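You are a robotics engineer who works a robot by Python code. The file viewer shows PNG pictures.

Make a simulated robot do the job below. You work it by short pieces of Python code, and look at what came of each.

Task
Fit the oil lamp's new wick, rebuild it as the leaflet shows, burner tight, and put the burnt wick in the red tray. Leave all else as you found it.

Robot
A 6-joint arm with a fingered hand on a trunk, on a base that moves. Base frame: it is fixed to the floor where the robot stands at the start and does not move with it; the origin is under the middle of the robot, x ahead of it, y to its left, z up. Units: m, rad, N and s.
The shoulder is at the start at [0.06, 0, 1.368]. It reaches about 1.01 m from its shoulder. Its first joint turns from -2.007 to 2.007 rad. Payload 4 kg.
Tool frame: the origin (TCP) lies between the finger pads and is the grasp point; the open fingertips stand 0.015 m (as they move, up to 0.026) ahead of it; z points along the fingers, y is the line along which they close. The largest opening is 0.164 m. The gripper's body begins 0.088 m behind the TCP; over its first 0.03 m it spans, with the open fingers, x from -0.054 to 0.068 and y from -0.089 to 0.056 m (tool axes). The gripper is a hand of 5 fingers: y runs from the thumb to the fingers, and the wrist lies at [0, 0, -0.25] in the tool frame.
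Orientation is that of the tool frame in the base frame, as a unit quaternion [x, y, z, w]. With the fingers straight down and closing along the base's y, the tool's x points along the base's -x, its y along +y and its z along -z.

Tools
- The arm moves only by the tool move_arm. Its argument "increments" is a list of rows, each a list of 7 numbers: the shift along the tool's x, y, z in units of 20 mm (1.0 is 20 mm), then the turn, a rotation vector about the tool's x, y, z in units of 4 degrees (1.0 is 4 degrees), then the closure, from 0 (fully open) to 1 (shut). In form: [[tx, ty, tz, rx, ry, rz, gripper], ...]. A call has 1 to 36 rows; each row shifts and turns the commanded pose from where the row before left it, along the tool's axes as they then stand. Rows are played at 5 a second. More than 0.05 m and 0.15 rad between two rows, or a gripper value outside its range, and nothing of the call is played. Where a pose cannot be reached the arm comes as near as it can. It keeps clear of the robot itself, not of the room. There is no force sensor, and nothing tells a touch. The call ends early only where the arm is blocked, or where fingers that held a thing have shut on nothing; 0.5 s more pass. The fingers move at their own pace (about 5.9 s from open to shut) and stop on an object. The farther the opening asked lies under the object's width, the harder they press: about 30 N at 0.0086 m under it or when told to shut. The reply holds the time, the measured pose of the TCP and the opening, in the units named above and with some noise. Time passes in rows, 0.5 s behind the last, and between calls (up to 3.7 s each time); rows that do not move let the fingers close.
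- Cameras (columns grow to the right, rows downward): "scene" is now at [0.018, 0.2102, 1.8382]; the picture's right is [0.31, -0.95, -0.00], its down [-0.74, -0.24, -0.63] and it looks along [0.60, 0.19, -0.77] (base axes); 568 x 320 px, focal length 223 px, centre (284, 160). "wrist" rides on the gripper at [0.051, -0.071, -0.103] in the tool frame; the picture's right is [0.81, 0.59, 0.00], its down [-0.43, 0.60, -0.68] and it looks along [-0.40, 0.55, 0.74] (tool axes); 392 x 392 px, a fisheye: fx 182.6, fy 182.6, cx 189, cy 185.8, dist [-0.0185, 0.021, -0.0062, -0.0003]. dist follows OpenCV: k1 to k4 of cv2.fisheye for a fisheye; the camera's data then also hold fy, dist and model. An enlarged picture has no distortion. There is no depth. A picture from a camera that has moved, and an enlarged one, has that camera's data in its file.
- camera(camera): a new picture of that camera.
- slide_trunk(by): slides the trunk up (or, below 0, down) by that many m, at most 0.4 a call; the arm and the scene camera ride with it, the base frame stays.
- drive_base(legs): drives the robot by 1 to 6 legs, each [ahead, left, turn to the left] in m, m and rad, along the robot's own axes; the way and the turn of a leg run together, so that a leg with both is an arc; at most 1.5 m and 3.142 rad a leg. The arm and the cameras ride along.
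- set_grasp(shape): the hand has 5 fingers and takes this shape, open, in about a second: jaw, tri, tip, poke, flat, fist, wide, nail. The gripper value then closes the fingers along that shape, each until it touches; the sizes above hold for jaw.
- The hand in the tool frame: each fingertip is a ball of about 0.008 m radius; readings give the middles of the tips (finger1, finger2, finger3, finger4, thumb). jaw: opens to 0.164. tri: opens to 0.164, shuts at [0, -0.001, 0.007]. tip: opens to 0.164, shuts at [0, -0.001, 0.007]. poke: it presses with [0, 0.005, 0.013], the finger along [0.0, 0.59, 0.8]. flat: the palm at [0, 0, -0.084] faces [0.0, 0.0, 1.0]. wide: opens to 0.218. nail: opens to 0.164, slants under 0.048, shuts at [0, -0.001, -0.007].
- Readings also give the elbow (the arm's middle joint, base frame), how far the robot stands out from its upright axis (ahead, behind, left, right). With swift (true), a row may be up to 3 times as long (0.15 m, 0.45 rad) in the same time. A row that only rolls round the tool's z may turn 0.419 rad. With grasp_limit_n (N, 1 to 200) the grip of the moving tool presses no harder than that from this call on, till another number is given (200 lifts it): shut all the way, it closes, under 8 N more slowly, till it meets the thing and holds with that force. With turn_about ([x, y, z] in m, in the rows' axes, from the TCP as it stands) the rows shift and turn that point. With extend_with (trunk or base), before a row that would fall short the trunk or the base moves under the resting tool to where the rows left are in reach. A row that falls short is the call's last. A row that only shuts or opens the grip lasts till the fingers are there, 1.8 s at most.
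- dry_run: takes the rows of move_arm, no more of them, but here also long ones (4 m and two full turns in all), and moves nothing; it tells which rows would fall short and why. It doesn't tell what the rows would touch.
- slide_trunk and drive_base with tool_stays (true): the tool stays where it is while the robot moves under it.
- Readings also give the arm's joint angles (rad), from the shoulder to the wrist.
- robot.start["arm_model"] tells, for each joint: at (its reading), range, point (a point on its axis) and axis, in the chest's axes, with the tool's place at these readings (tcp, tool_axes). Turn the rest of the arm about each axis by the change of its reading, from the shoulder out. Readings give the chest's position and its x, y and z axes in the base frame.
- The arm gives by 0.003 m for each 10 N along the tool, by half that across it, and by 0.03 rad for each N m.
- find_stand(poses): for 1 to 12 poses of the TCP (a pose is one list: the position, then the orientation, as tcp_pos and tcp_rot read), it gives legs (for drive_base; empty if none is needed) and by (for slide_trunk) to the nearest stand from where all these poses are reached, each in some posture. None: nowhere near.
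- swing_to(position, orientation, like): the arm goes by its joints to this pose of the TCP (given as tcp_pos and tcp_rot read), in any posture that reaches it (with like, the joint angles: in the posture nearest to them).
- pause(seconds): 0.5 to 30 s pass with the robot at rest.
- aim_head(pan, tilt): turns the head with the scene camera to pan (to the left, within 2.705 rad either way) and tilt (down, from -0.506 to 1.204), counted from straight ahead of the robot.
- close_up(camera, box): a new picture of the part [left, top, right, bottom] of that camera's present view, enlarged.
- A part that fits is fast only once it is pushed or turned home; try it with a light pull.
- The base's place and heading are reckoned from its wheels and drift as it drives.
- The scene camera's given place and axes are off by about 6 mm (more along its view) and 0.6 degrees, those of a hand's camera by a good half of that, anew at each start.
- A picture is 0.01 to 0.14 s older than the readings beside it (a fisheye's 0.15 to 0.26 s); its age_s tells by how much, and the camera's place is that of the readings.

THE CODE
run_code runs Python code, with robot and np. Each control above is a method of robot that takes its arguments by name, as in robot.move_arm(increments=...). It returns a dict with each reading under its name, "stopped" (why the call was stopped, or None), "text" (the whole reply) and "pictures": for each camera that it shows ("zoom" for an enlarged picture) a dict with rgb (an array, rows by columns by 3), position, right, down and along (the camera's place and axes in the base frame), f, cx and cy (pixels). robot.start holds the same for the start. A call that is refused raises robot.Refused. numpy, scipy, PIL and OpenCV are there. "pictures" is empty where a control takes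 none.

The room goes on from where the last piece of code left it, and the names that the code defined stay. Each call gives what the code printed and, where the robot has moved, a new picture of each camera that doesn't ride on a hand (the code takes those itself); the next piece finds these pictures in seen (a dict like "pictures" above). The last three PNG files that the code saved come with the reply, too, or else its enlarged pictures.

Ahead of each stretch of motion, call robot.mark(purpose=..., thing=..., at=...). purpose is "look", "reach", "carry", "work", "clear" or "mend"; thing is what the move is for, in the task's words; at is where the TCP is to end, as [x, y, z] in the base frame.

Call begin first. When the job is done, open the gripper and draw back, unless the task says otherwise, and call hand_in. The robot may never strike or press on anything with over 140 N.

Request:
begin()

```text
The code runs in /workdir/runs/start0.
time: 0.0
tcp_pos: [0.4418, -0.2367, 1.2549]
tcp_rot: [0.0, 1.0, 0.0, -0.001]
grip_width: 0.164
shape: jaw
fingertips: [[0.0855, -0.0279, 0.0064], [0.053, 0.0729, 0.0072], [-0.0529, 0.0732, 0.007], [-0.0848, -0.0282, 0.0067], [0.0, -0.0892, 0.0068]]
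joint angles: [0.555, 0.166, 0.0, 2.026, 0.0, 0.949, -2.124]
elbow: [0.1432, -0.0546, 1.7086]
trunk travel left (down, up): [-0.896, 0.094]
robot x, y, heading: [-0.0003, -0.0039, -0.001]
stands out: [0.539, 0.308, 0.308, 0.335]
chest position: [0.0012, 0.0001, 1.3697]
chest axes: [[1.0, 0.0, -0.0009], [0.0, 1.0, -0.0001], [0.0009, 0.0001, 1.0]]
head pan, tilt: [0.311, 0.881]
at 0 s; pictures: scene
```

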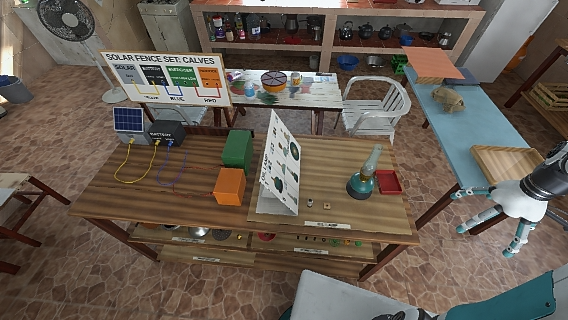

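```python
from PIL import Image
import json
print({k:v for k,v in robot.start.items() if k not in('pictures','text')})
print({k:v for k,v in robot.start['pictures']['scene'].items() if k!='rgb'})
r=robot.close_up(camera='scene',box=[240,95,430,255])
print(r['text'])
z=r['pictures']['zoom'];print({k:v for k,v in z.items() if k!='rgb'},z['rgb'].shape)
r=robot.close_up(camera='scene',box=[325,135,415,215])
r=robot.close_up(camera='scene',box=[240,100,340,220])
```

```text
{'stopped': None, 'time': 0.0, 'tcp_pos': [0.4418, -0.2367, 1.2549], 'tcp_rot': [0.0, 1.0, 0.0, -0.001], 'grip_width': 0.164, 'shape': 'jaw', 'fingertips': [[0.0855, -0.0279, 0.0064], [0.053, 0.0729, 0.0072], [-0.0529, 0.0732, 0.007], [-0.0848, -0.0282, 0.0067], [0.0, -0.0892, 0.0068]], 'joint angles': [0.555, 0.166, 0.0, 2.026, 0.0, 0.949, -2.124], 'elbow': [0.1432, -0.0546, 1.7086], 'trunk travel left (down, up)': [-0.896, 0.094], 'robot x, y, heading': [-0.0003, -0.0039, -0.001], 'stands out': [0.539, 0.308, 0.308, 0.335], 'chest position': [0.0012, 0.0001, 1.3697], 'chest axes': [[1.0, 0.0, -0.0009], [0.0, 1.0, -0.0001], [0.0009, 0.0001, 1.0]], 'head pan, tilt': [0.311, 0.881], 'arm_model': {'at': [0.55449, 0.16633, 0.0, 2.02545, -0.00035, 0.94963, -2.12494], 'range': [[-1.95477, 1.95477], [-0.31416, 2.70526], [0.0, 0.0], [0.03491, 2.56563], [-2.86234, 2.86234], [-1.41372, 1.41372], [-3.00197, 3.00197]], 'point': [[0.0589, -0.0002, -0.0996], [0.0588, -0.0002, 0.0004], [0.0736, -0.0094, 0.1048], [0.1408, -0.0512, 0.3419], [0.2496, -0.1185, 0.2984], [0.4398, -0.2362, 0.1386], [0.4398, -0.2362, 0.0686]], 'axis': [[0.0009, 0.0001, -1.0], [0.5265, 0.8502, 0.0006], [0.0, 0.0, 0.0], [0.5265, 0.8502, 0.0006], [0.6919, -0.4281, -0.5813], [0.5263, 0.8503, 0.0003], [0.0007, -0.0001, -1.0]], 'slides': [False, False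, False, False, False, False, False], 'tcp': [0.44, -0.2362, -0.1114], 'tool_axes': [[-1.0, 0.0001, -0.0007], [0.0001, 1.0, -0.0001], [0.0007, -0.0001, -1.0]]}}
{'position': array([0.018 , 0.2102, 1.8382]), 'right': array([ 3.051e-01, -9.523e-01, -1.000e-04]), 'down': array([-0.7358, -0.2356, -0.6349]), 'along': array([ 0.6046,  0.1938, -0.7726]), 'f': 223.0, 'cx': 284.0, 'cy': 160.0, 'age_s': 0.038}
2.00 times; it has an f, cx and cy of its own
{'position': array([0.018 , 0.2102, 1.8382]), 'right': array([ 3.051e-01, -9.523e-01, -1.000e-04]), 'down': array([-0.7358, -0.2356, -0.6349]), 'along': array([ 0.6046,  0.1938, -0.7726]), 'f': 445.9, 'cx': 182.0, 'cy': 130.0, 'age_s': 0.038} (320, 568, 3)
at 0 s; pictures: 002_zoom.png, 003_zoom.png, 004_zoom.png
```

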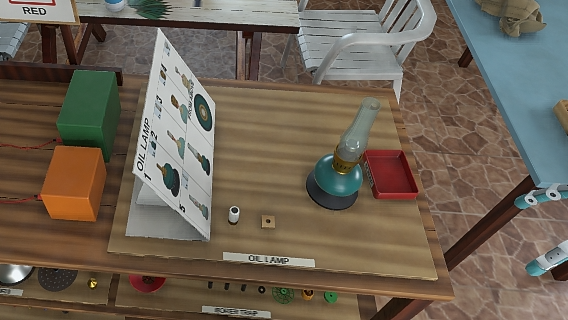

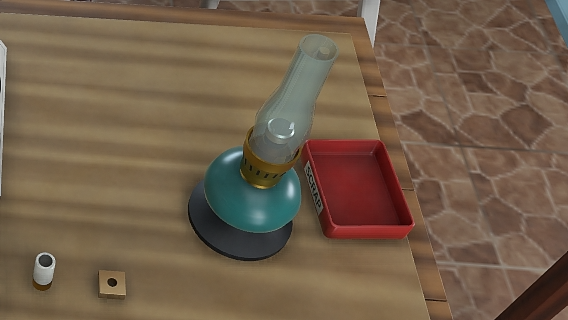

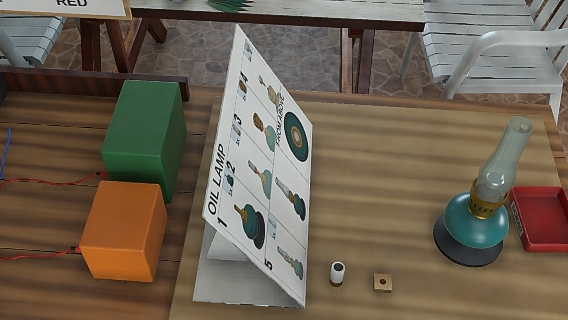

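```python
import cv2
def zoom(box,cam='scene'):
    return robot.close_up(camera=cam,box=list(box))['pictures']['zoom']
def ray(p,u,v):
    d=np.array(p['along'])+np.array(p['right'])*(u-p['cx'])/p['f']+np.array(p['down'])*(v-p['cy'])/p['f']
    return d/np.linalg.norm(d)
def onz(p,u,v,z):
    d=ray(p,u,v);o=np.array(p['position']);return o+d*(z-o[2])/d[2]
def proj(p,X):
    d=np.array(X)-np.array(p['position'])
    a=d@p['along'];return np.stack([p['cx']+p['f']*(d@p['right'])/a,p['cy']+p['f']*(d@p['down'])/a],-1)
def mosaic(box,s=6,cam='scene'):
    l,t,r_,b=box
    W,H=int((r_-l)*s),int((b-t)*s)
    out=np.zeros((H,W,3),np.uint8)
    w,h=568/s,320/s
    p0=None
    for y in np.arange(t,b,h-2):
        for x in np.arange(l,r_,w-2):
            x0=min(x,568-w);y0=min(y,320-h)
            z=zoom([x0,y0,x0+w,y0+h])
            f=223*s;cx=(284-l)*s;cy=(160-t)*s
            k=f/z['f']
            M=np.array([[k,0,cx-k*z['cx']],[0,k,cy-k*z['cy']]])
            im=cv2.warpAffine(z['rgb'],M,(W,H),flags=cv2.INTER_CUBIC)
            m=cv2.warpAffine(np.ones(z['rgb'].shape[:2],np.uint8)*255,M,(W,H))
            m=cv2.erode(m,np.ones((3,3),np.uint8))==255
            out[m]=im[m]
            p0=dict(z);p0.update(f=f,cx=cx,cy=cy)
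    p0['rgb']=out
    return p0
def save(p,name,k=1):
    a=p['rgb'] if isinstance(p,dict) else p
    if k!=1:a=cv2.resize(a,None,fx=k,fy=k,interpolation=cv2.INTER_CUBIC)
    Image.fromarray(a).save(name)
M0=mosaic([240,100,425,245])
save(M0,'m0.png')
```

```text
at 0 s; pictures: m0.png
```

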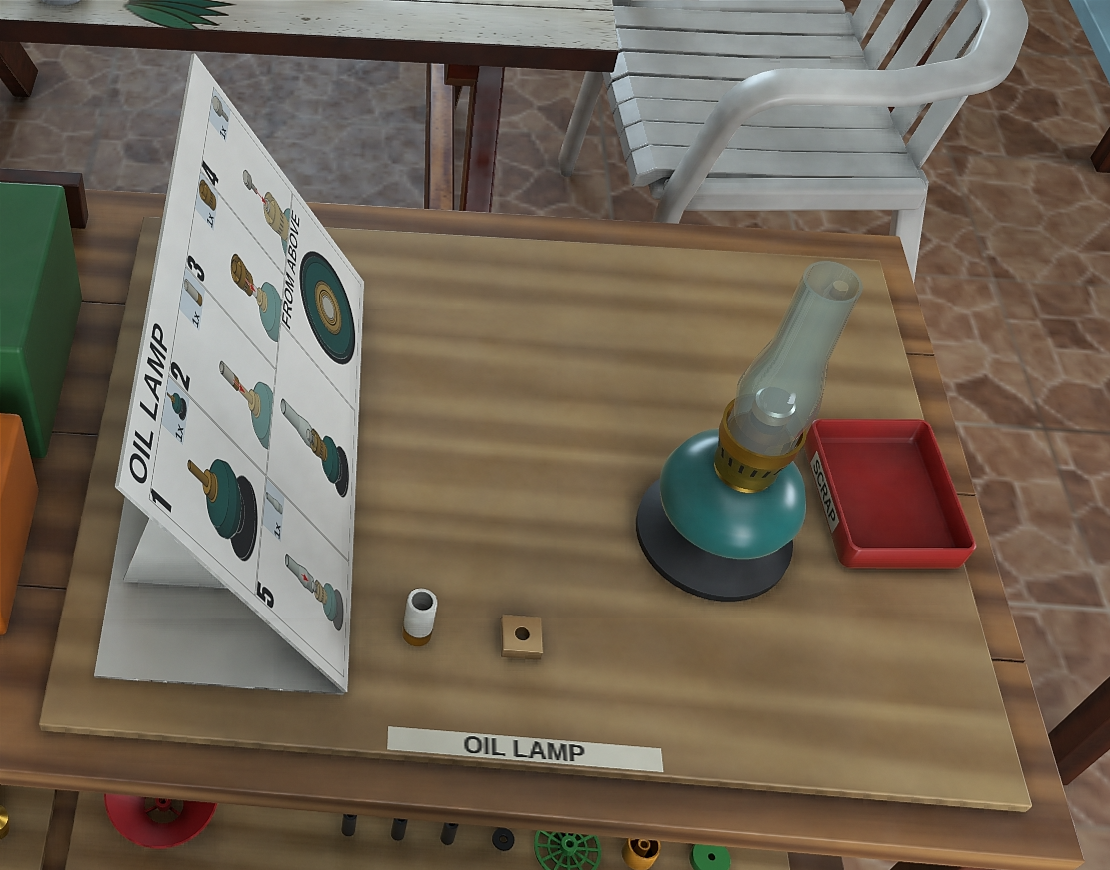

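```python
src=np.float32([[116,487],[194,53],[364,281],[346,692]])
dst=np.float32([[0,0],[1500,0],[1500,1000],[0,1000]])
H=cv2.getPerspectiveTransform(src,dst)
save(cv2.warpPerspective(M0['rgb'],H,(1500,1000),flags=cv2.INTER_CUBIC),'leaf.png')
save(M0['rgb'][240:620,600:1000],'lamp.png',3)
```

```text
at 0 s; pictures: leaf.png, lamp.png
```

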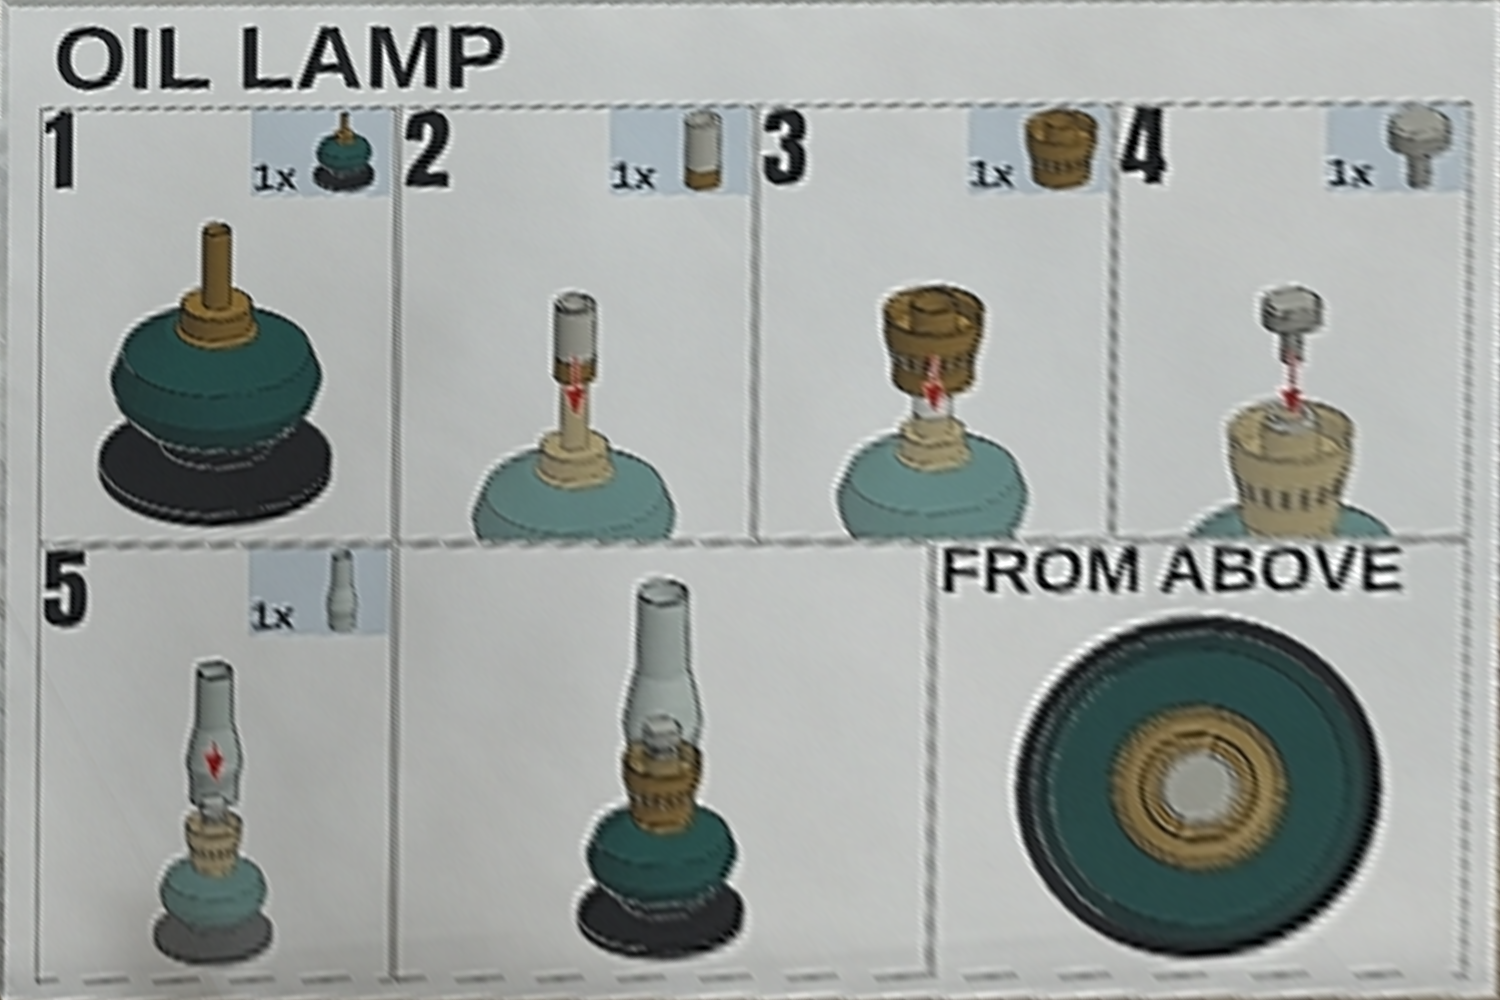

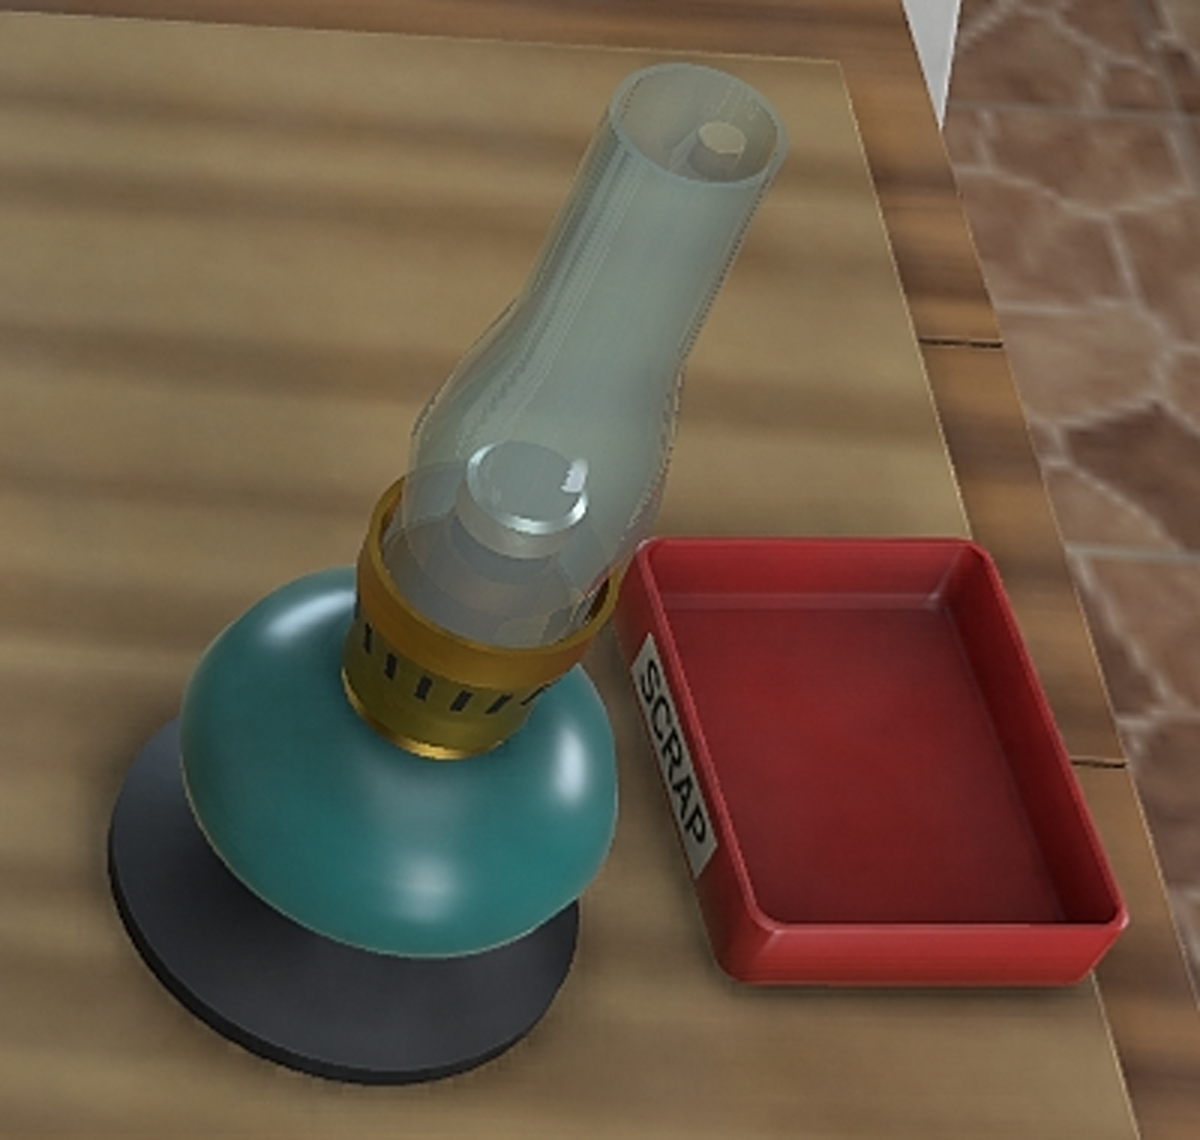

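```python
np.set_printoptions(precision=4,suppress=True,linewidth=160)
pts=dict(boardFL=(40,724),boardFR=(1031,806),boardBR=(880,260),boardBL=(145,217),tabFR=(1083,862),lampbase=(715,535),wick=(417,636),block=(522,640),trayFL=(843,565),trayFR=(965,567),leafF=(346,692),leafB=(364,281),peg=(836,298))
for zz in (0.7,0.8,0.9):
    print(zz)
    for k,v in pts.items():print('  ',k,onz(M0,*v,zz))
save(mosaic([0,0,568,320],3),'full.png')
```

```text
0.7
   boardFL [0.4435 0.5583 0.7   ]
   boardFR [ 0.6358 -0.2878  0.7   ]
   boardBR [ 1.2737 -0.1461  0.7   ]
   boardBL [1.0777 0.7007 0.7   ]
   tabFR [ 0.5982 -0.3275  0.7   ]
   lampbase [0.831 0.    0.7  ]
   wick [0.6323 0.2559 0.7   ]
   block [0.6584 0.161  0.7   ]
   trayFL [ 0.8343 -0.1226  0.7   ]
   trayFR [ 0.8683 -0.2362  0.7   ]
   leafF [0.5573 0.3044 0.7   ]
   leafB [1.0567 0.4216 0.7   ]
   peg [ 1.1959 -0.0998  0.7   ]
0.8
   boardFL [0.4061 0.5277 0.8   ]
   boardFR [ 0.5815 -0.244   0.8   ]
   boardBR [ 1.1634 -0.1148  0.8   ]
   boardBL [0.9846 0.6576 0.8   ]
   tabFR [ 0.5472 -0.2802  0.8   ]
   lampbase [0.7596 0.0185 0.8   ]
   wick [0.5784 0.2519 0.8   ]
   block [0.6021 0.1653 0.8   ]
   trayFL [ 0.7626 -0.0934  0.8   ]
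   trayFR [ 0.7936 -0.197   0.8   ]
   leafF [0.5099 0.2961 0.8   ]
   leafB [0.9654 0.403  0.8   ]
   peg [ 1.0924 -0.0725  0.8   ]
0.9
   boardFL [0.3687 0.4972 0.9   ]
   boardFR [ 0.5272 -0.2003  0.9   ]
   boardBR [ 1.0531 -0.0835  0.9   ]
   boardBL [0.8915 0.6145 0.9   ]
   tabFR [ 0.4962 -0.233   0.9   ]
   lampbase [0.6882 0.037  0.9   ]
   wick [0.5244 0.2479 0.9   ]
   block [0.5459 0.1697 0.9   ]
   trayFL [ 0.6909 -0.0642  0.9   ]
   trayFR [ 0.7189 -0.1578  0.9   ]
   leafF [0.4625 0.2878 0.9   ]
   leafB [0.8742 0.3845 0.9   ]
   peg [ 0.9889 -0.0453  0.9   ]
at 0 s; pictures: full.png
```

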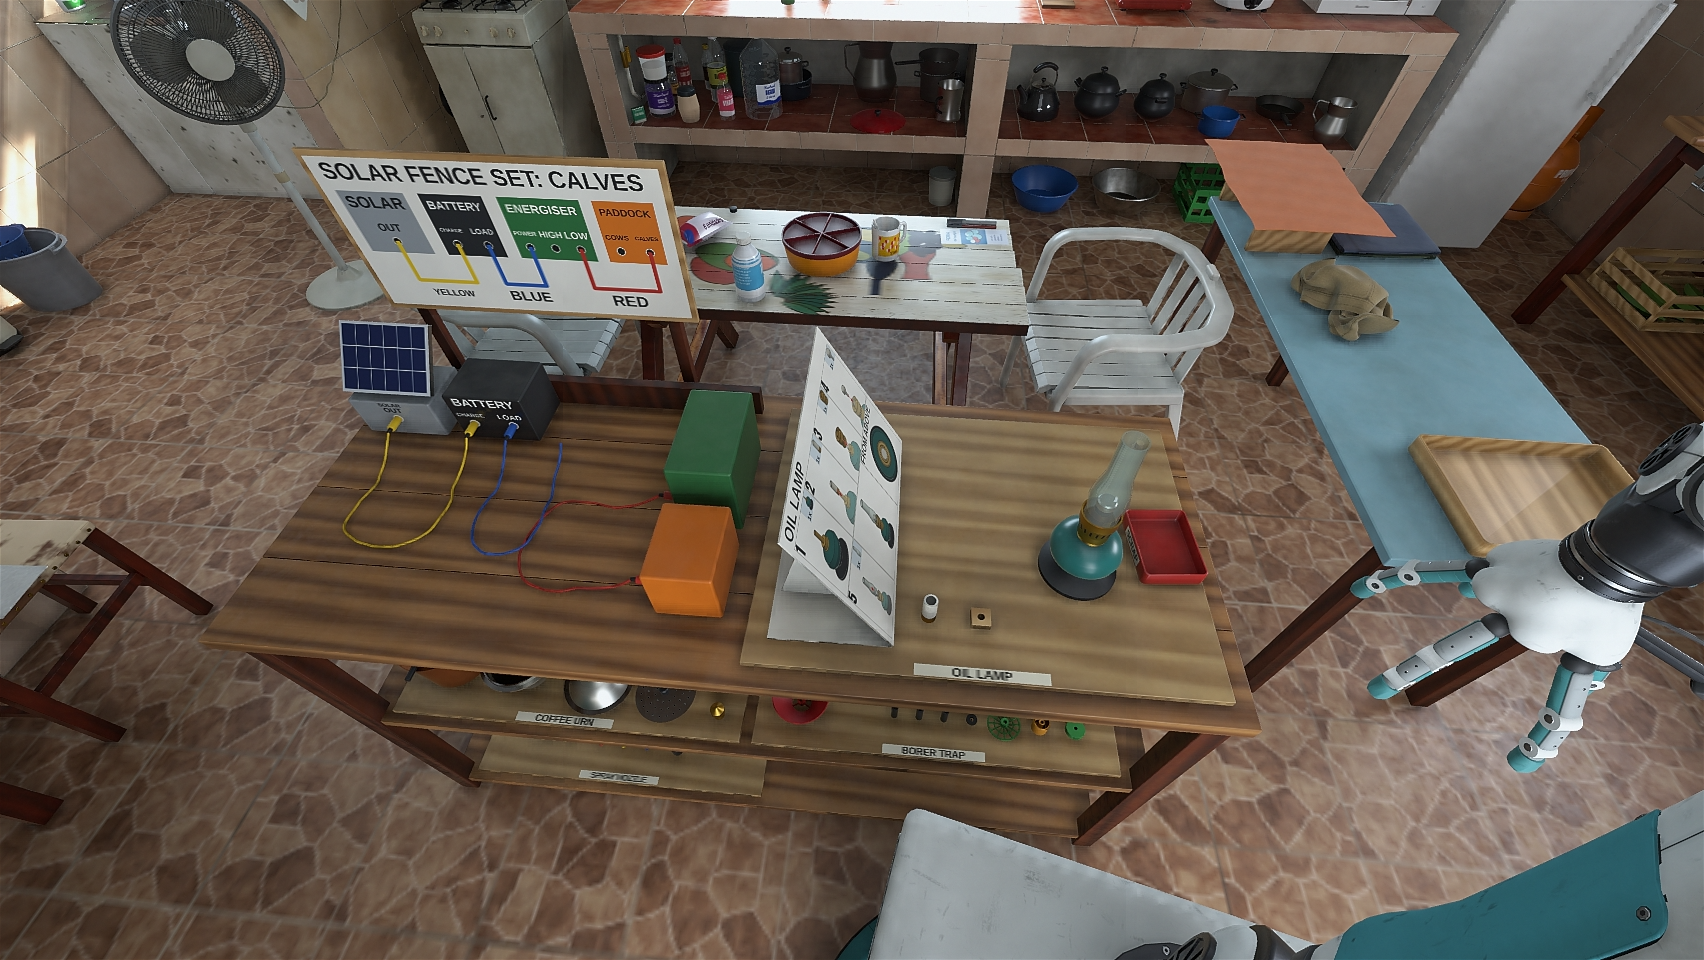

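```python
r=robot.camera(camera='wrist');W0=r['pictures']['wrist']
print({k:v for k,v in W0.items() if k!='rgb'})
save(W0,'w0.png',3)
```

```text
{'position': array([ 0.3905, -0.3069,  1.3592]), 'right': array([-0.8088,  0.588 ,  0.0005]), 'down': array([0.4334, 0.5955, 0.6765]), 'along': array([ 0.3975,  0.5474, -0.7365]), 'f': 182.6, 'cx': 189.0, 'cy': 185.8, 'fy': 182.6, 'dist': array([-0.0185,  0.021 , -0.0062, -0.0003]), 'model': 'fisheye', 'age_s': 0.206}
at 0 s; pictures: w0.png
```

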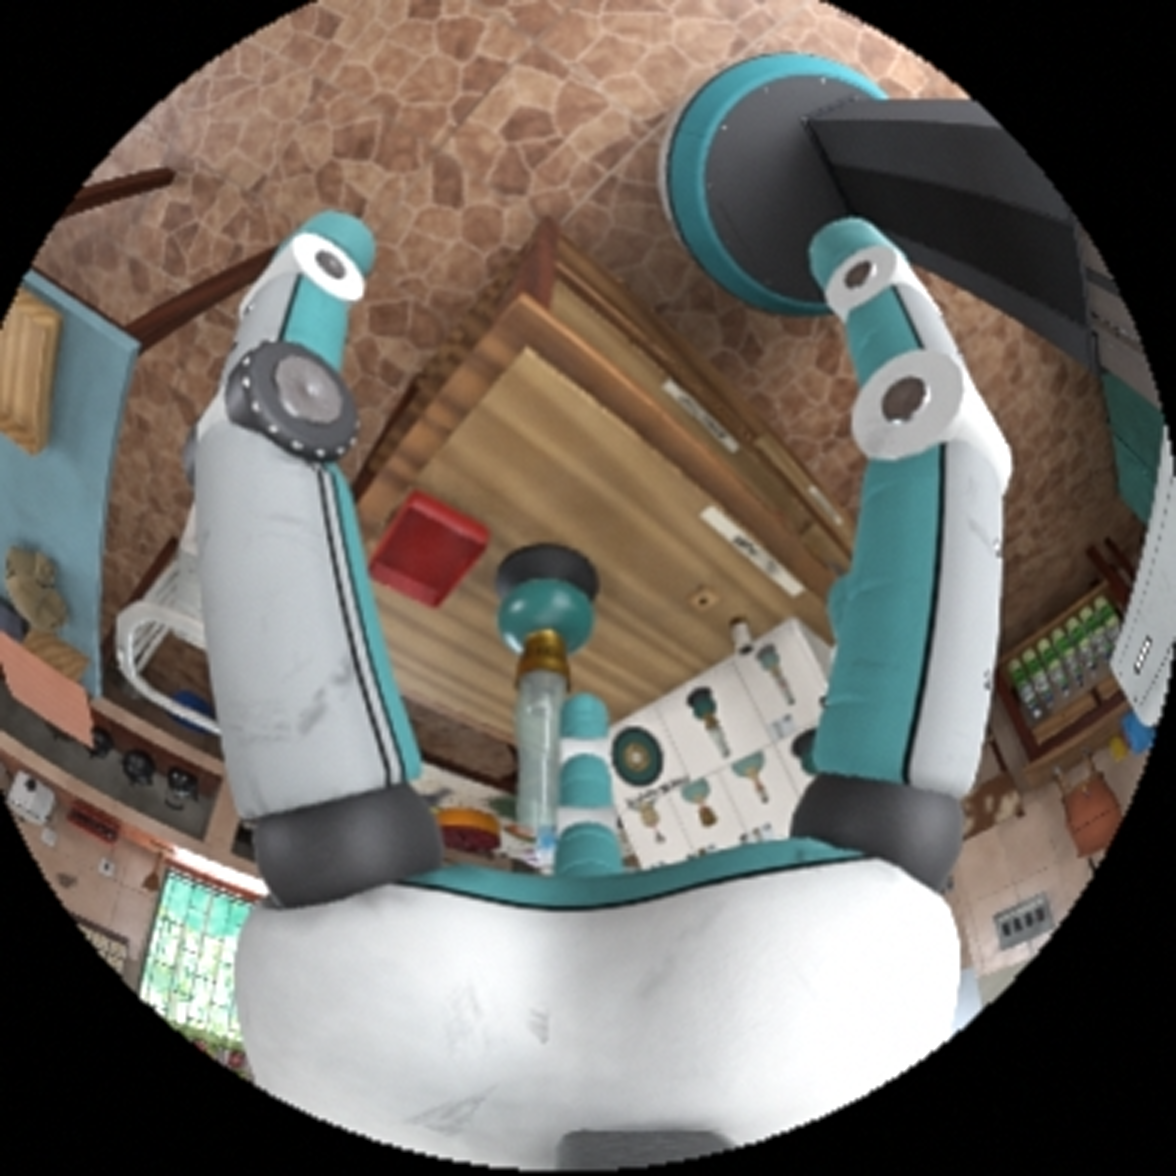

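```python
Wz=zoom([110,95,290,275],'wrist');print({k:v for k,v in Wz.items() if k!='rgb'},Wz['rgb'].shape)
save(Wz,'wz.png',3)
Wz2=zoom([130,175,240,295],'wrist');print({k:v for k,v in Wz2.items() if k!='rgb'})
save(Wz2,'wz2.png',3)
Wz3=zoom([195,200,285,295],'wrist')
save(Wz3['rgb'][::-1,::-1].copy(),'wz3.png',3)
```

```text
{'position': array([ 0.3905, -0.3069,  1.3592]), 'right': array([-0.8088,  0.588 ,  0.0005]), 'down': array([0.4334, 0.5955, 0.6765]), 'along': array([ 0.3975,  0.5474, -0.7365]), 'f': 319.8, 'cx': 167.4, 'cy': 197.8, 'age_s': 0.206} (392, 392, 3)
{'position': array([ 0.3905, -0.3069,  1.3592]), 'right': array([-0.8088,  0.588 ,  0.0005]), 'down': array([0.4334, 0.5955, 0.6765]), 'along': array([ 0.3975,  0.5474, -0.7365]), 'f': 504.3, 'cx': 210.0, 'cy': 30.9, 'age_s': 0.206}
at 0 s; pictures: wz.png, wz2.png, wz3.png
```

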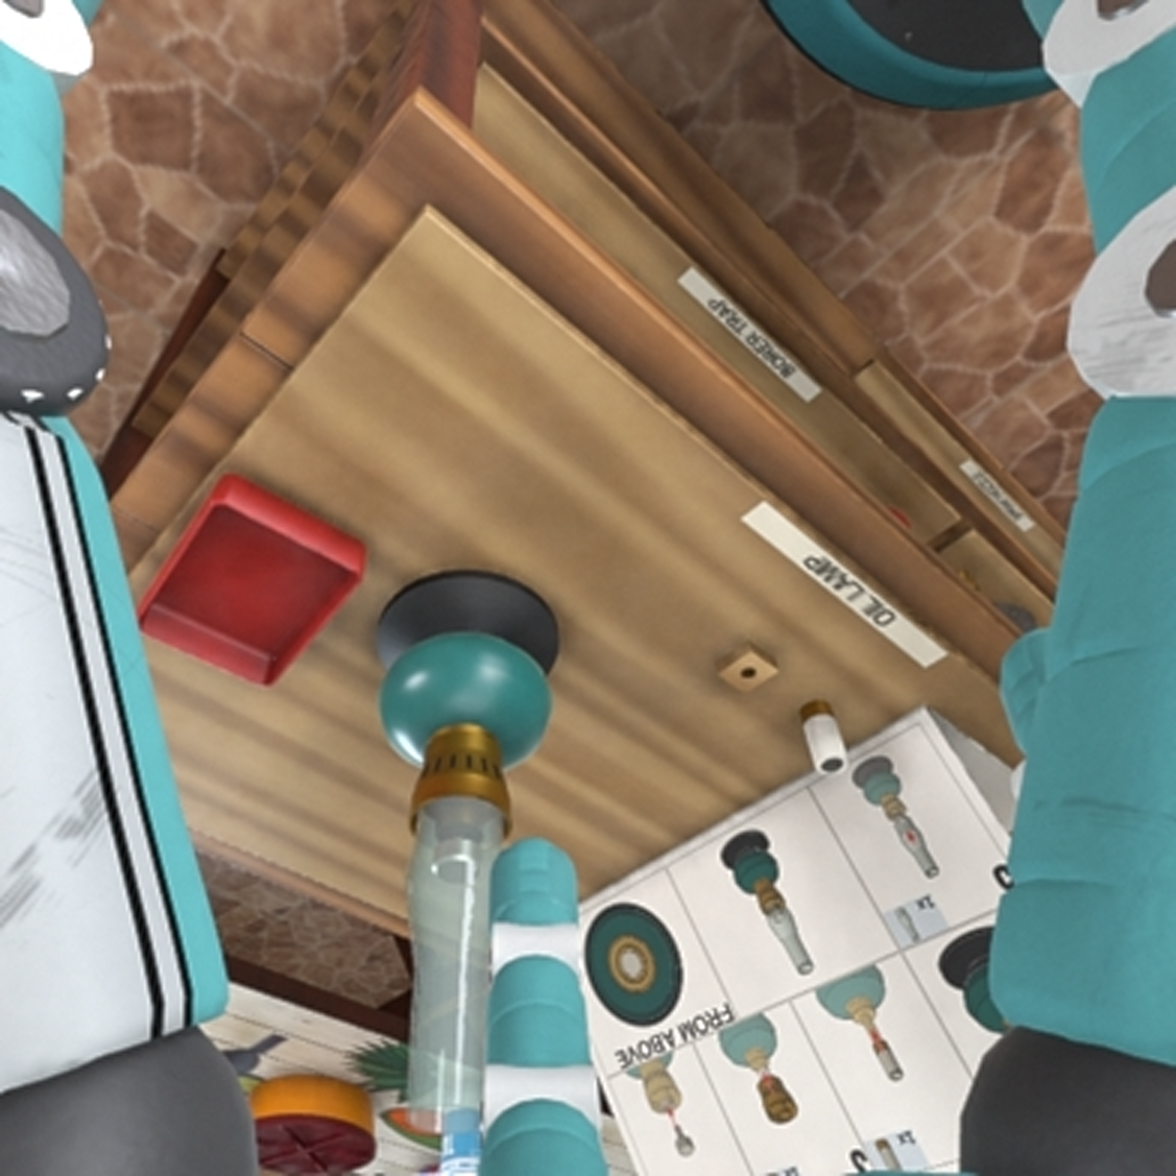

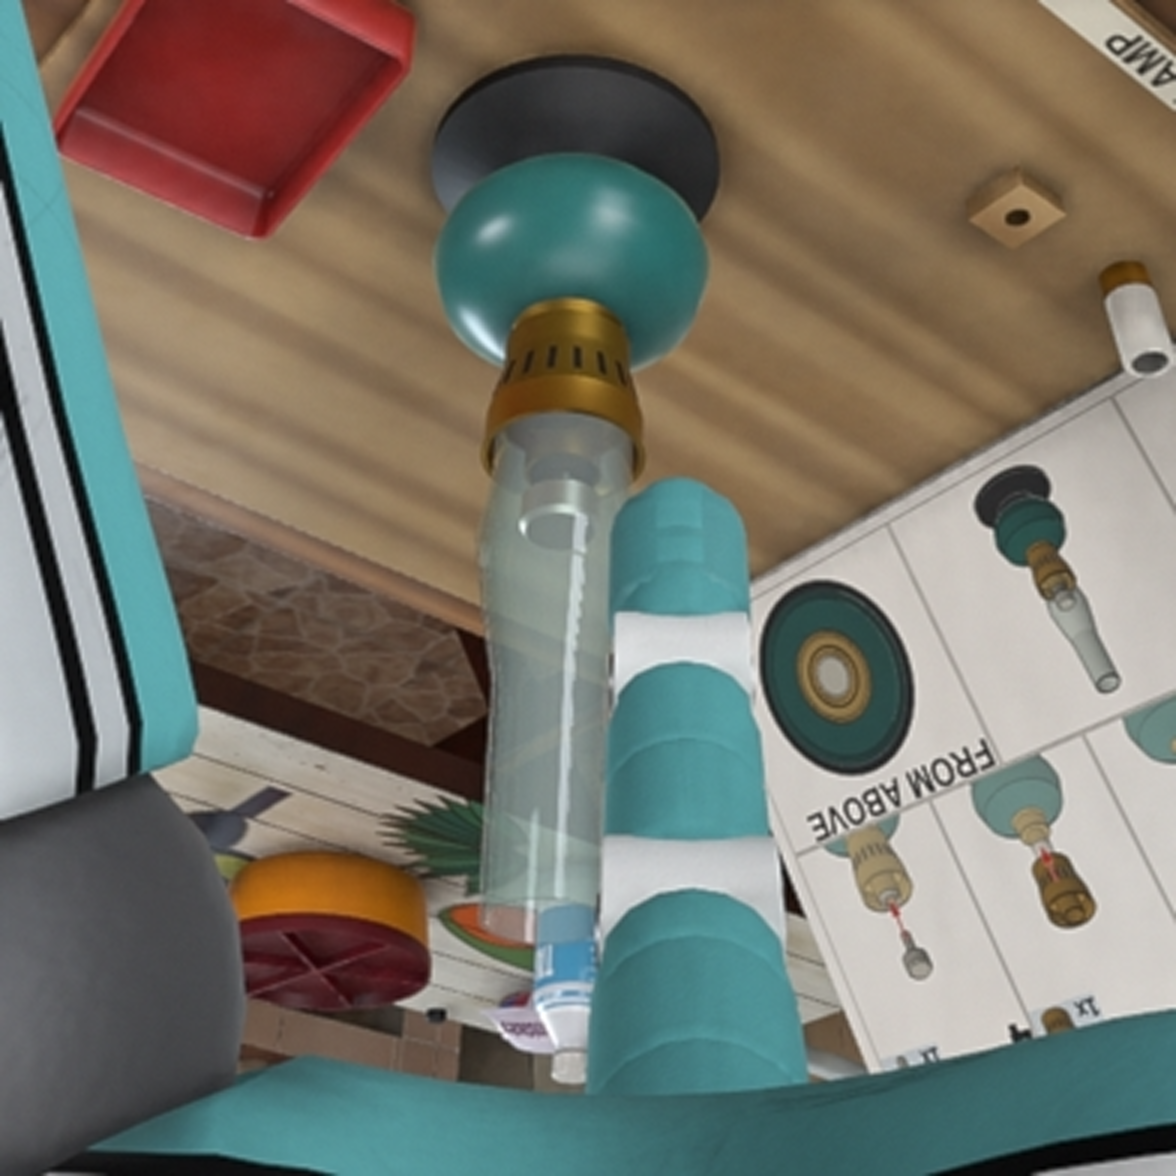

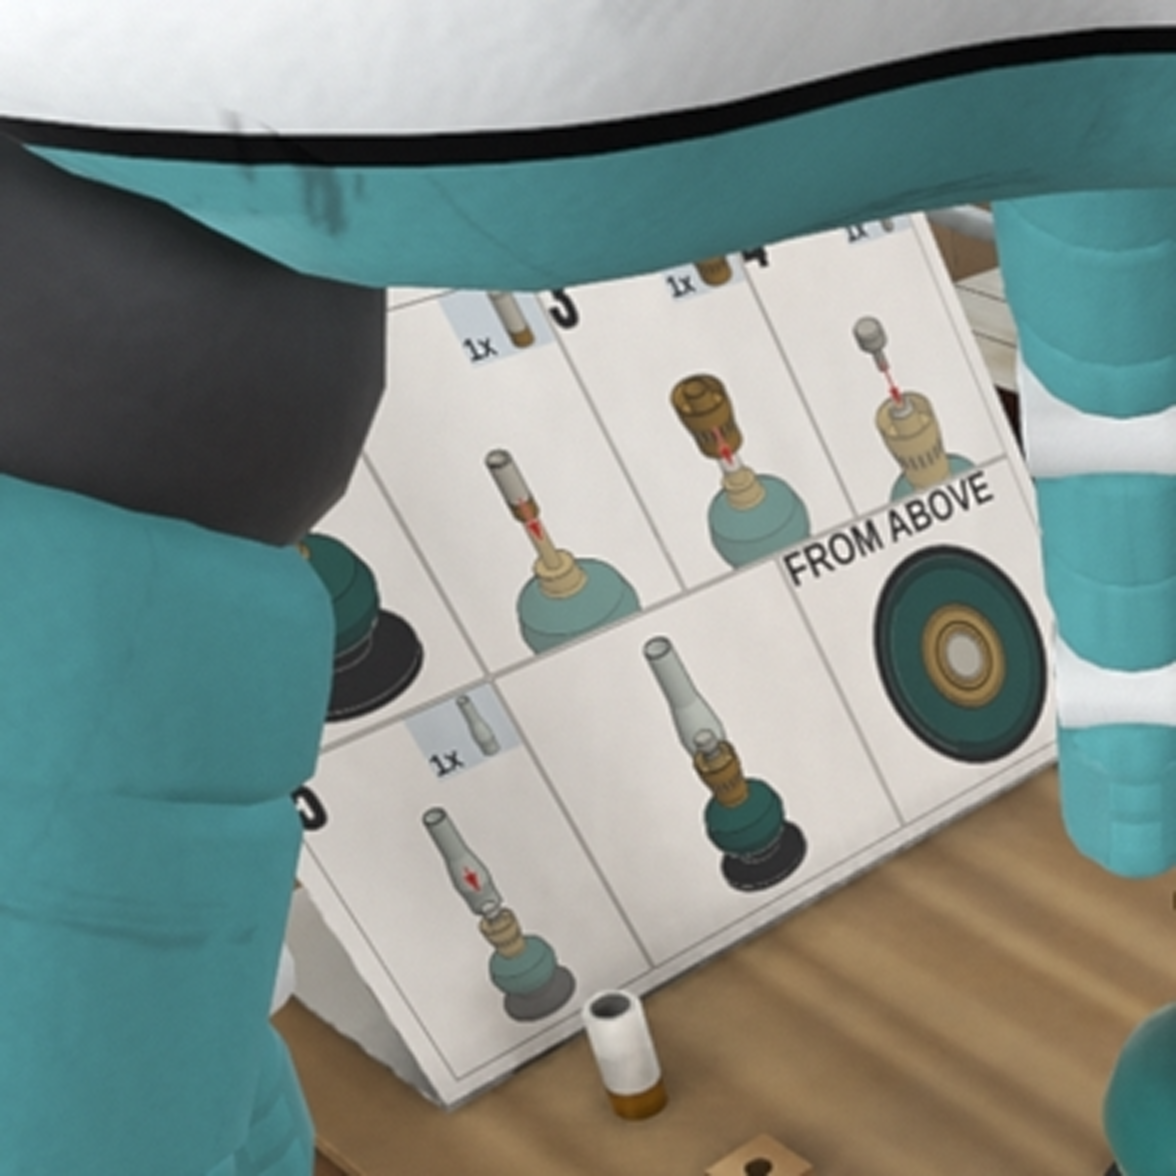

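```python
def tri(obs):
    A=np.zeros((3,3));b=np.zeros(3)
    for p,u,v in obs:
        d=ray(p,u,v);P=np.eye(3)-np.outer(d,d);A+=P;b+=P@np.array(p['position'])
    X=np.linalg.solve(A,b)
    e=[np.linalg.norm(np.cross(ray(p,u,v),X-np.array(p['position']))) for p,u,v in obs]
    return X,np.round(e,4)
cor=dict(boardFR=((1031,806),(429,206)),tabFR=((1083,861),(419,95)),lab1=((663,771),(763,502)),lab2=((661,748),(741,519)),lab3=((387,749),(947,653)),lab4=((388,726),(927,667)),hole=((522,633.5),(748,673)),wicktop=((422,601),(832,764)),leafF=((346,692),(925,708)))
for k,(a,b) in cor.items():print(k,*tri([(M0,*a),(Wz,b[0]/3,b[1]/3)]))
print('spreader',*tri([(M0,600+527/3,240+483/3),(Wz2,556/3,527/3)]))
print('chimtop',*tri([(M0,600+699/3,240+125/3),(Wz2,545/3,925/3)]))
print(proj(Wz,[1.05,-0.06,0.85])*3)
```

```text
boardFR [ 0.5156 -0.1922  0.9191] [0.0012 0.0012]
tabFR [ 0.4917 -0.2291  0.9088] [0.0008 0.0008]
lab1 [0.4664 0.0549 0.9139] [0.0001 0.0001]
lab2 [0.4826 0.0585 0.9145] [0.0005 0.0005]
lab3 [0.4229 0.2466 0.9112] [0.0006 0.0006]
lab4 [0.4388 0.2501 0.9132] [0.001 0.001]
hole [0.5362 0.1716 0.9245] [0.0011 0.0011]
wicktop [0.5193 0.2484 0.9602] [0.0015 0.0015]
leafF [0.4539 0.2863 0.9166] [0.0007 0.0007]
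spreader [0.6772 0.0423 1.0864] [0.003 0.003]
chimtop [0.6767 0.0431 1.2101] [0.0037 0.0037]
[ 19.6231 703.19  ]
at 0 s; pictures: none, as the robot has not moved
```

```python
from scipy.spatial.transform import Rotation as Rot
from scipy.optimize import least_squares
r=robot.camera(camera='wrist');print(r['text'],list(r.keys()))
P=np.array([robot.camera(camera='wrist')['pictures']['wrist']['position'] for i in range(6)]);print(P)
R0=np.diag([-1.,1,-1])
def Ryaw(y):return Rot.from_euler('z',y).as_matrix()@R0
def yawof(R):
    M=R@R0;return np.arctan2(M[1,0],M[0,0])
cmd=dict(p=np.array(robot.start['tcp_pos']),R=Rot.from_quat(robot.start['tcp_rot']).as_matrix(),yaw=0.0,g=0.0)
def rows_from(poses,c=None):
    c=c or cmd
    p,R=c['p'].copy(),c['R'].copy();rows=[]
    for q,S,g in poses:
        rows.append([*(R.T@(q-p)/0.02),*(np.degrees(Rot.from_matrix(R.T@S).as_rotvec())/4),g]);p,R=q,S
    return [[float(x) for x in r] for r in rows]
T=[[0.677,0.042,1.28],[0.677,0.042,1.18],[0.677,0.042,1.28],[0.57,-0.11,1.28],[0.57,-0.11,1.05],[0.536,0.172,0.95],[0.519,0.248,0.95],[0.75,-0.08,0.95]]
print(robot.dry_run(increments=rows_from([(np.array(t),R0,0) for t in T]))['text'])
def circ(c,r,n=90):
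    a=np.linspace(0,2*np.pi,n);return np.array(c)+r*np.stack([np.cos(a),np.sin(a),0*a],1)
def overlay(p,circles,name,k=3,crop=None,pts=()):
    im=cv2.resize(p['rgb'],None,fx=k,fy=k,interpolation=cv2.INTER_CUBIC)
    for c,r in circles:
        for u,v in proj(p,circ(c,r,60))*k: cv2.circle(im,(int(u),int(v)),1,(255,0,255),-1)
    for X in pts:
        u,v=proj(p,X)*k;cv2.drawMarker(im,(int(u),int(v)),(255,0,0),cv2.MARKER_CROSS,14,1)
    if crop:im=im[crop[1]*k:crop[3]*k,crop[0]*k:crop[2]*k]
    Image.fromarray(im).save(name)
L=np.array([0.677,0.0425])
cs=[([*L,0.92],0.0625),([*L,1.21],0.018),([*L,1.0864],0.013),([*L,1.058],0.03)]
overlay(M0,cs,'a.png',3,(600,240,1000,620));overlay(Wz2,cs,'b.png')
```

```text
taken ['stopped', 'text', 'taken', 'pictures']
[[ 0.3905 -0.3069  1.3592]
 [ 0.3905 -0.3069  1.3592]
 [ 0.3905 -0.3069  1.3592]
 [ 0.3905 -0.3069  1.3592]
 [ 0.3905 -0.3069  1.3592]
 [ 0.3905 -0.3069  1.3592]]
every row is in reach
fingertips at the last pose, as now bent (base frame): [[0.665, -0.107, 0.945], [0.697, -0.006, 0.945], [0.803, -0.007, 0.945], [0.835, -0.108, 0.945], [0.75, -0.169, 0.945]]
at 0 s; pictures: scene, a.png, b.png
```

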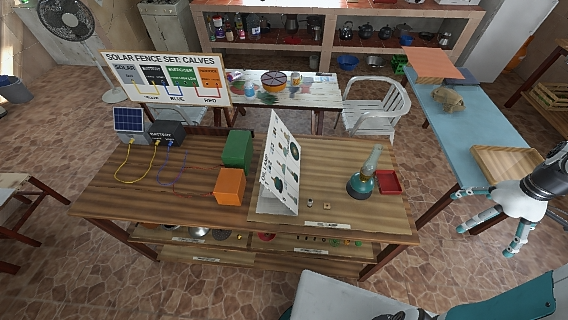

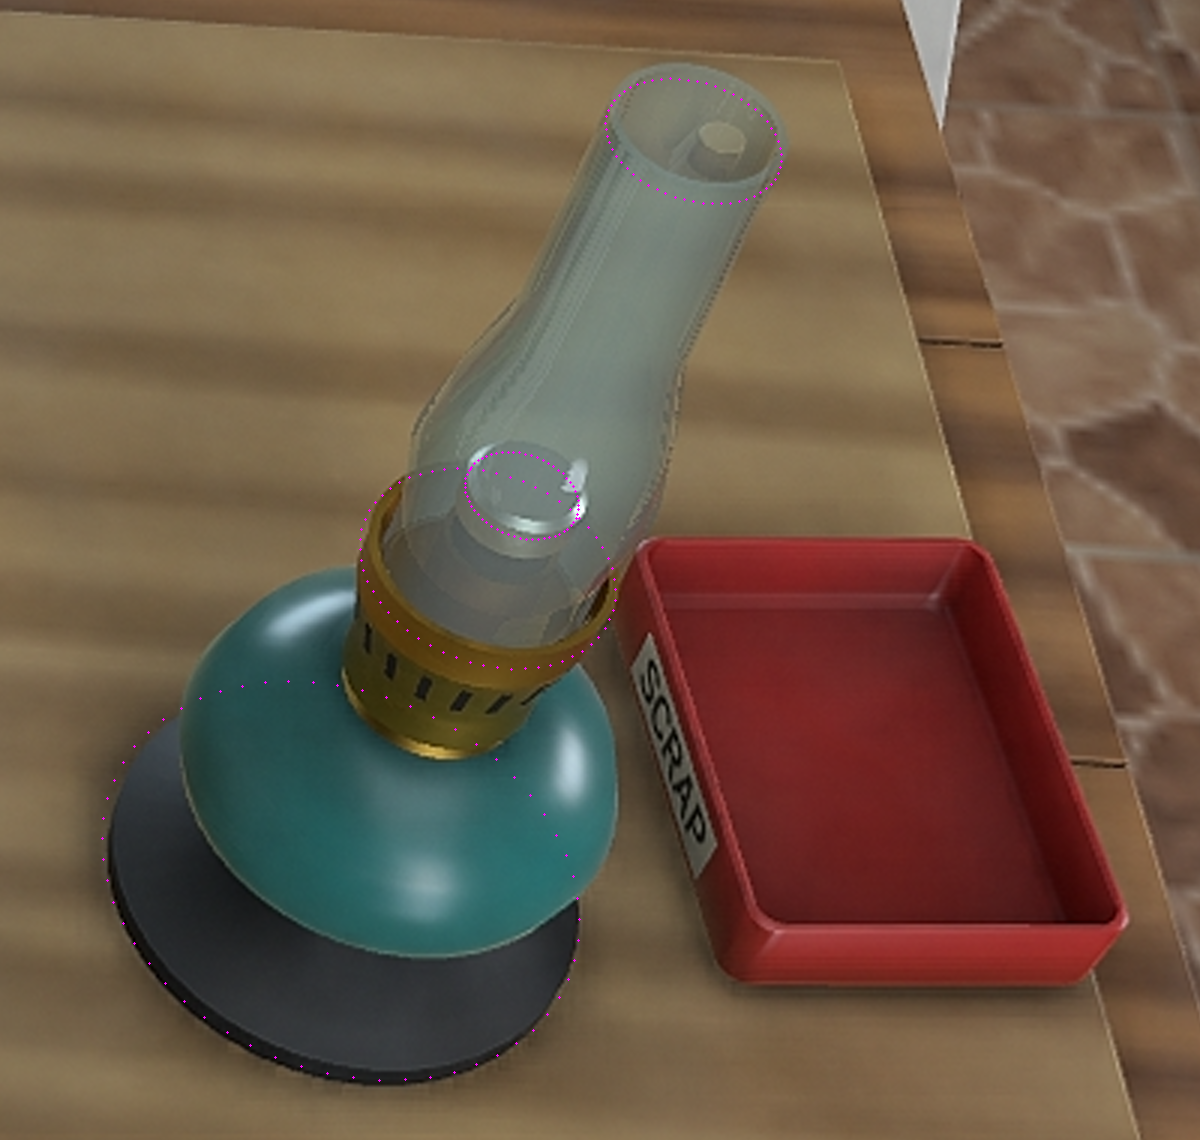

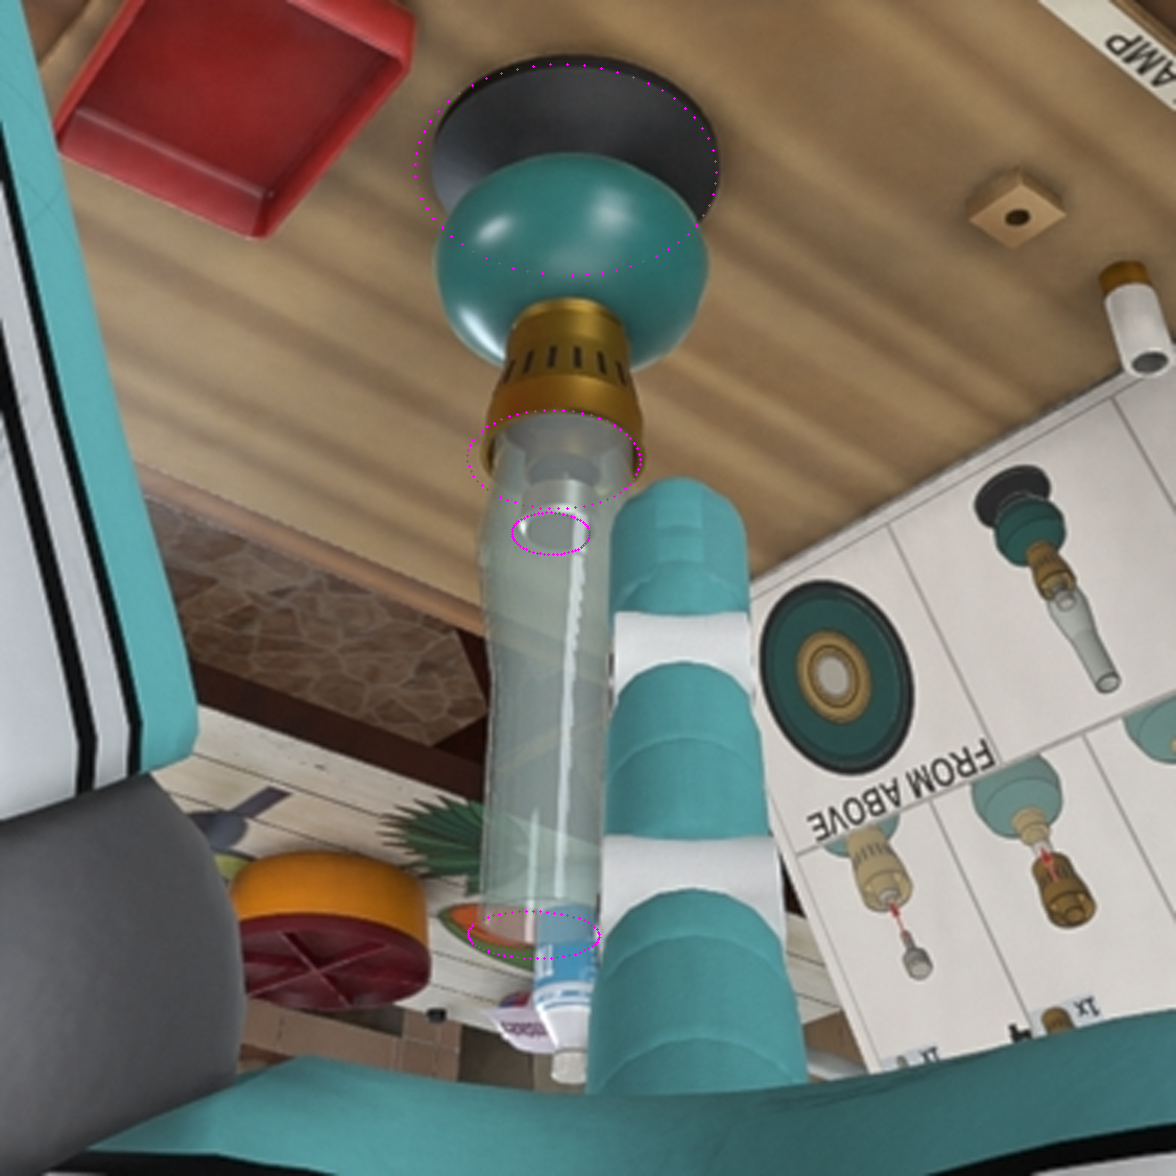

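```python
LOG=[]
def play(poses,**kw):
    r=None
    for i in range(0,len(poses),36):
        ch=poses[i:i+36]
        r=robot.move_arm(increments=rows_from([(q,Ryaw(y) if np.isscalar(y) else y,g) for q,y,g in ch]),**kw)
        q,y,g=ch[-1];cmd.update(p=np.array(q),g=g)
        if np.isscalar(y):cmd.update(R=Ryaw(y),yaw=y)
        else:cmd.update(R=y)
        LOG.append((dict(cmd),{k:v for k,v in r.items() if k!='pictures'}))
        if r['stopped']:print('STOPPED',r['text']);break
    rep(r);return r
def rep(r):
    global last
    last=r
    R=Rot.from_quat(r['tcp_rot']).as_matrix()
    print('t',r['time'],'cmd',cmd['p'],'tcp',r['tcp_pos'],'rot err',Rot.from_matrix(R@cmd['R'].T).as_rotvec(),'w',r['grip_width'],'j',r['joint angles'])
    print('   tips',r['fingertips'])
def plan(wps,yaw=None,g=None,v=0.03,a=0.008,blend=0.03,vend=None,nmin=1,yspan=(0,1),gspan=(0,1),wmax=0.14):
    """rounded polyline from the commanded pose; v, a in m per row"""
    P=[cmd['p']]+[np.array(w,float) for w in wps]
    pts=[P[0]]
    for i in range(1,len(P)-1):
        d0,d1=P[i]-P[i-1],P[i+1]-P[i];l0,l1=np.linalg.norm(d0),np.linalg.norm(d1)
        b=blend[i-1] if not np.isscalar(blend) else blend
        A=P[i]-d0/l0*min(b,l0*(0.5 if i>1 else 0.95));B=P[i]+d1/l1*min(b,l1*(0.5 if i<len(P)-2 else 0.95))
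        pts+=[(1-t)**2*A+2*t*(1-t)*P[i]+t*t*B for t in np.linspace(0,1,20)]
    pts.append(P[-1]);pts=np.array(pts)
    s=np.r_[0,np.cumsum(np.linalg.norm(np.diff(pts,axis=0),axis=1)+1e-9)];S=s[-1]
    y0,g0=cmd['yaw'],cmd['g'];y1=y0 if yaw is None else yaw;g1=g0 if g is None else g
    n=nmin
    while True:
        k=np.arange(1,n+1);vel=np.minimum(np.minimum(k,n+1-k)*a,v)
        if vel.sum()>=S:
            u=np.cumsum(vel)/vel.sum();t=k/n
            w=np.clip((u-yspan[0])/(yspan[1]-yspan[0]),0,1);ys=y0+(y1-y0)*w
            if np.abs(np.diff(np.r_[y0,ys])).max()<=wmax:break
        n+=1
    gs=g0+(g1-g0)*np.clip((t-gspan[0])/(gspan[1]-gspan[0]),0,1)
    return [(np.array([np.interp(x*S,s,pts[:,j]) for j in range(3)]),float(y),float(gg)) for x,y,gg in zip(u,ys,gs)]
def go(wps,kw={},**k):return play(plan(wps,**k),**kw)
def grip(g,n=1,**kw):return play([(cmd['p'],cmd['yaw'],g)]*n,**kw)
robot.mark(purpose='reach',thing='lamp chimney',at=[0.675,0.044,1.26])
r=go([[0.675,0.044,1.26]],g=0.45,gspan=(0,0.9))
print(r['text'])
W1=robot.camera(camera='wrist')['pictures']['wrist'];save(W1,'w.png',2)
Z1=zoom([130,100,260,230],'wrist');save(Z1,'z.png',3)
```

```text
t 4.2 cmd [0.675 0.044 1.26 ] tcp [0.6748, 0.0457, 1.2629] rot err [-0.002  0.002  0.   ] w 0.0897 j [-0.073, 0.586, 0.0, 1.398, 0.0, 1.157, -1.497]
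   tips [[0.0506, -0.0163, 0.007], [0.0313, 0.0421, 0.0068], [-0.0316, 0.0418, 0.0071], [-0.0503, -0.0163, 0.0065], [-0.0011, -0.0515, 0.0059]]
time: 4.2
tcp_pos: [0.6748, 0.0457, 1.2629]
tcp_rot: [0.0, 1.0, -0.001, -0.001]
grip_width: 0.0897
shape: jaw
fingertips: [[0.0506, -0.0163, 0.007], [0.0313, 0.0421, 0.0068], [-0.0316, 0.0418, 0.0071], [-0.0503, -0.0163, 0.0065], [-0.0011, -0.0515, 0.0059]]
joint angles: [-0.073, 0.586, 0.0, 1.398, 0.0, 1.157, -1.497]
elbow: [0.2876, 0.0186, 1.6395]
joints allow a turn about the tool's z of: [4.363, -1.396]
trunk travel left (down, up): [-0.896, 0.094]
robot x, y, heading: [-0.0003, -0.0039, -0.001]
stands out: [0.758, 0.308, 0.308, 0.308]
chest position: [0.003, 0.0015, 1.3684]
chest axes: [[1.0, 0.0, -0.0018], [0.0, 1.0, -0.001], [0.0018, 0.001, 1.0]]
head pan, tilt: [0.311, 0.881]
at 4 s; pictures: scene, w.png, z.png
```

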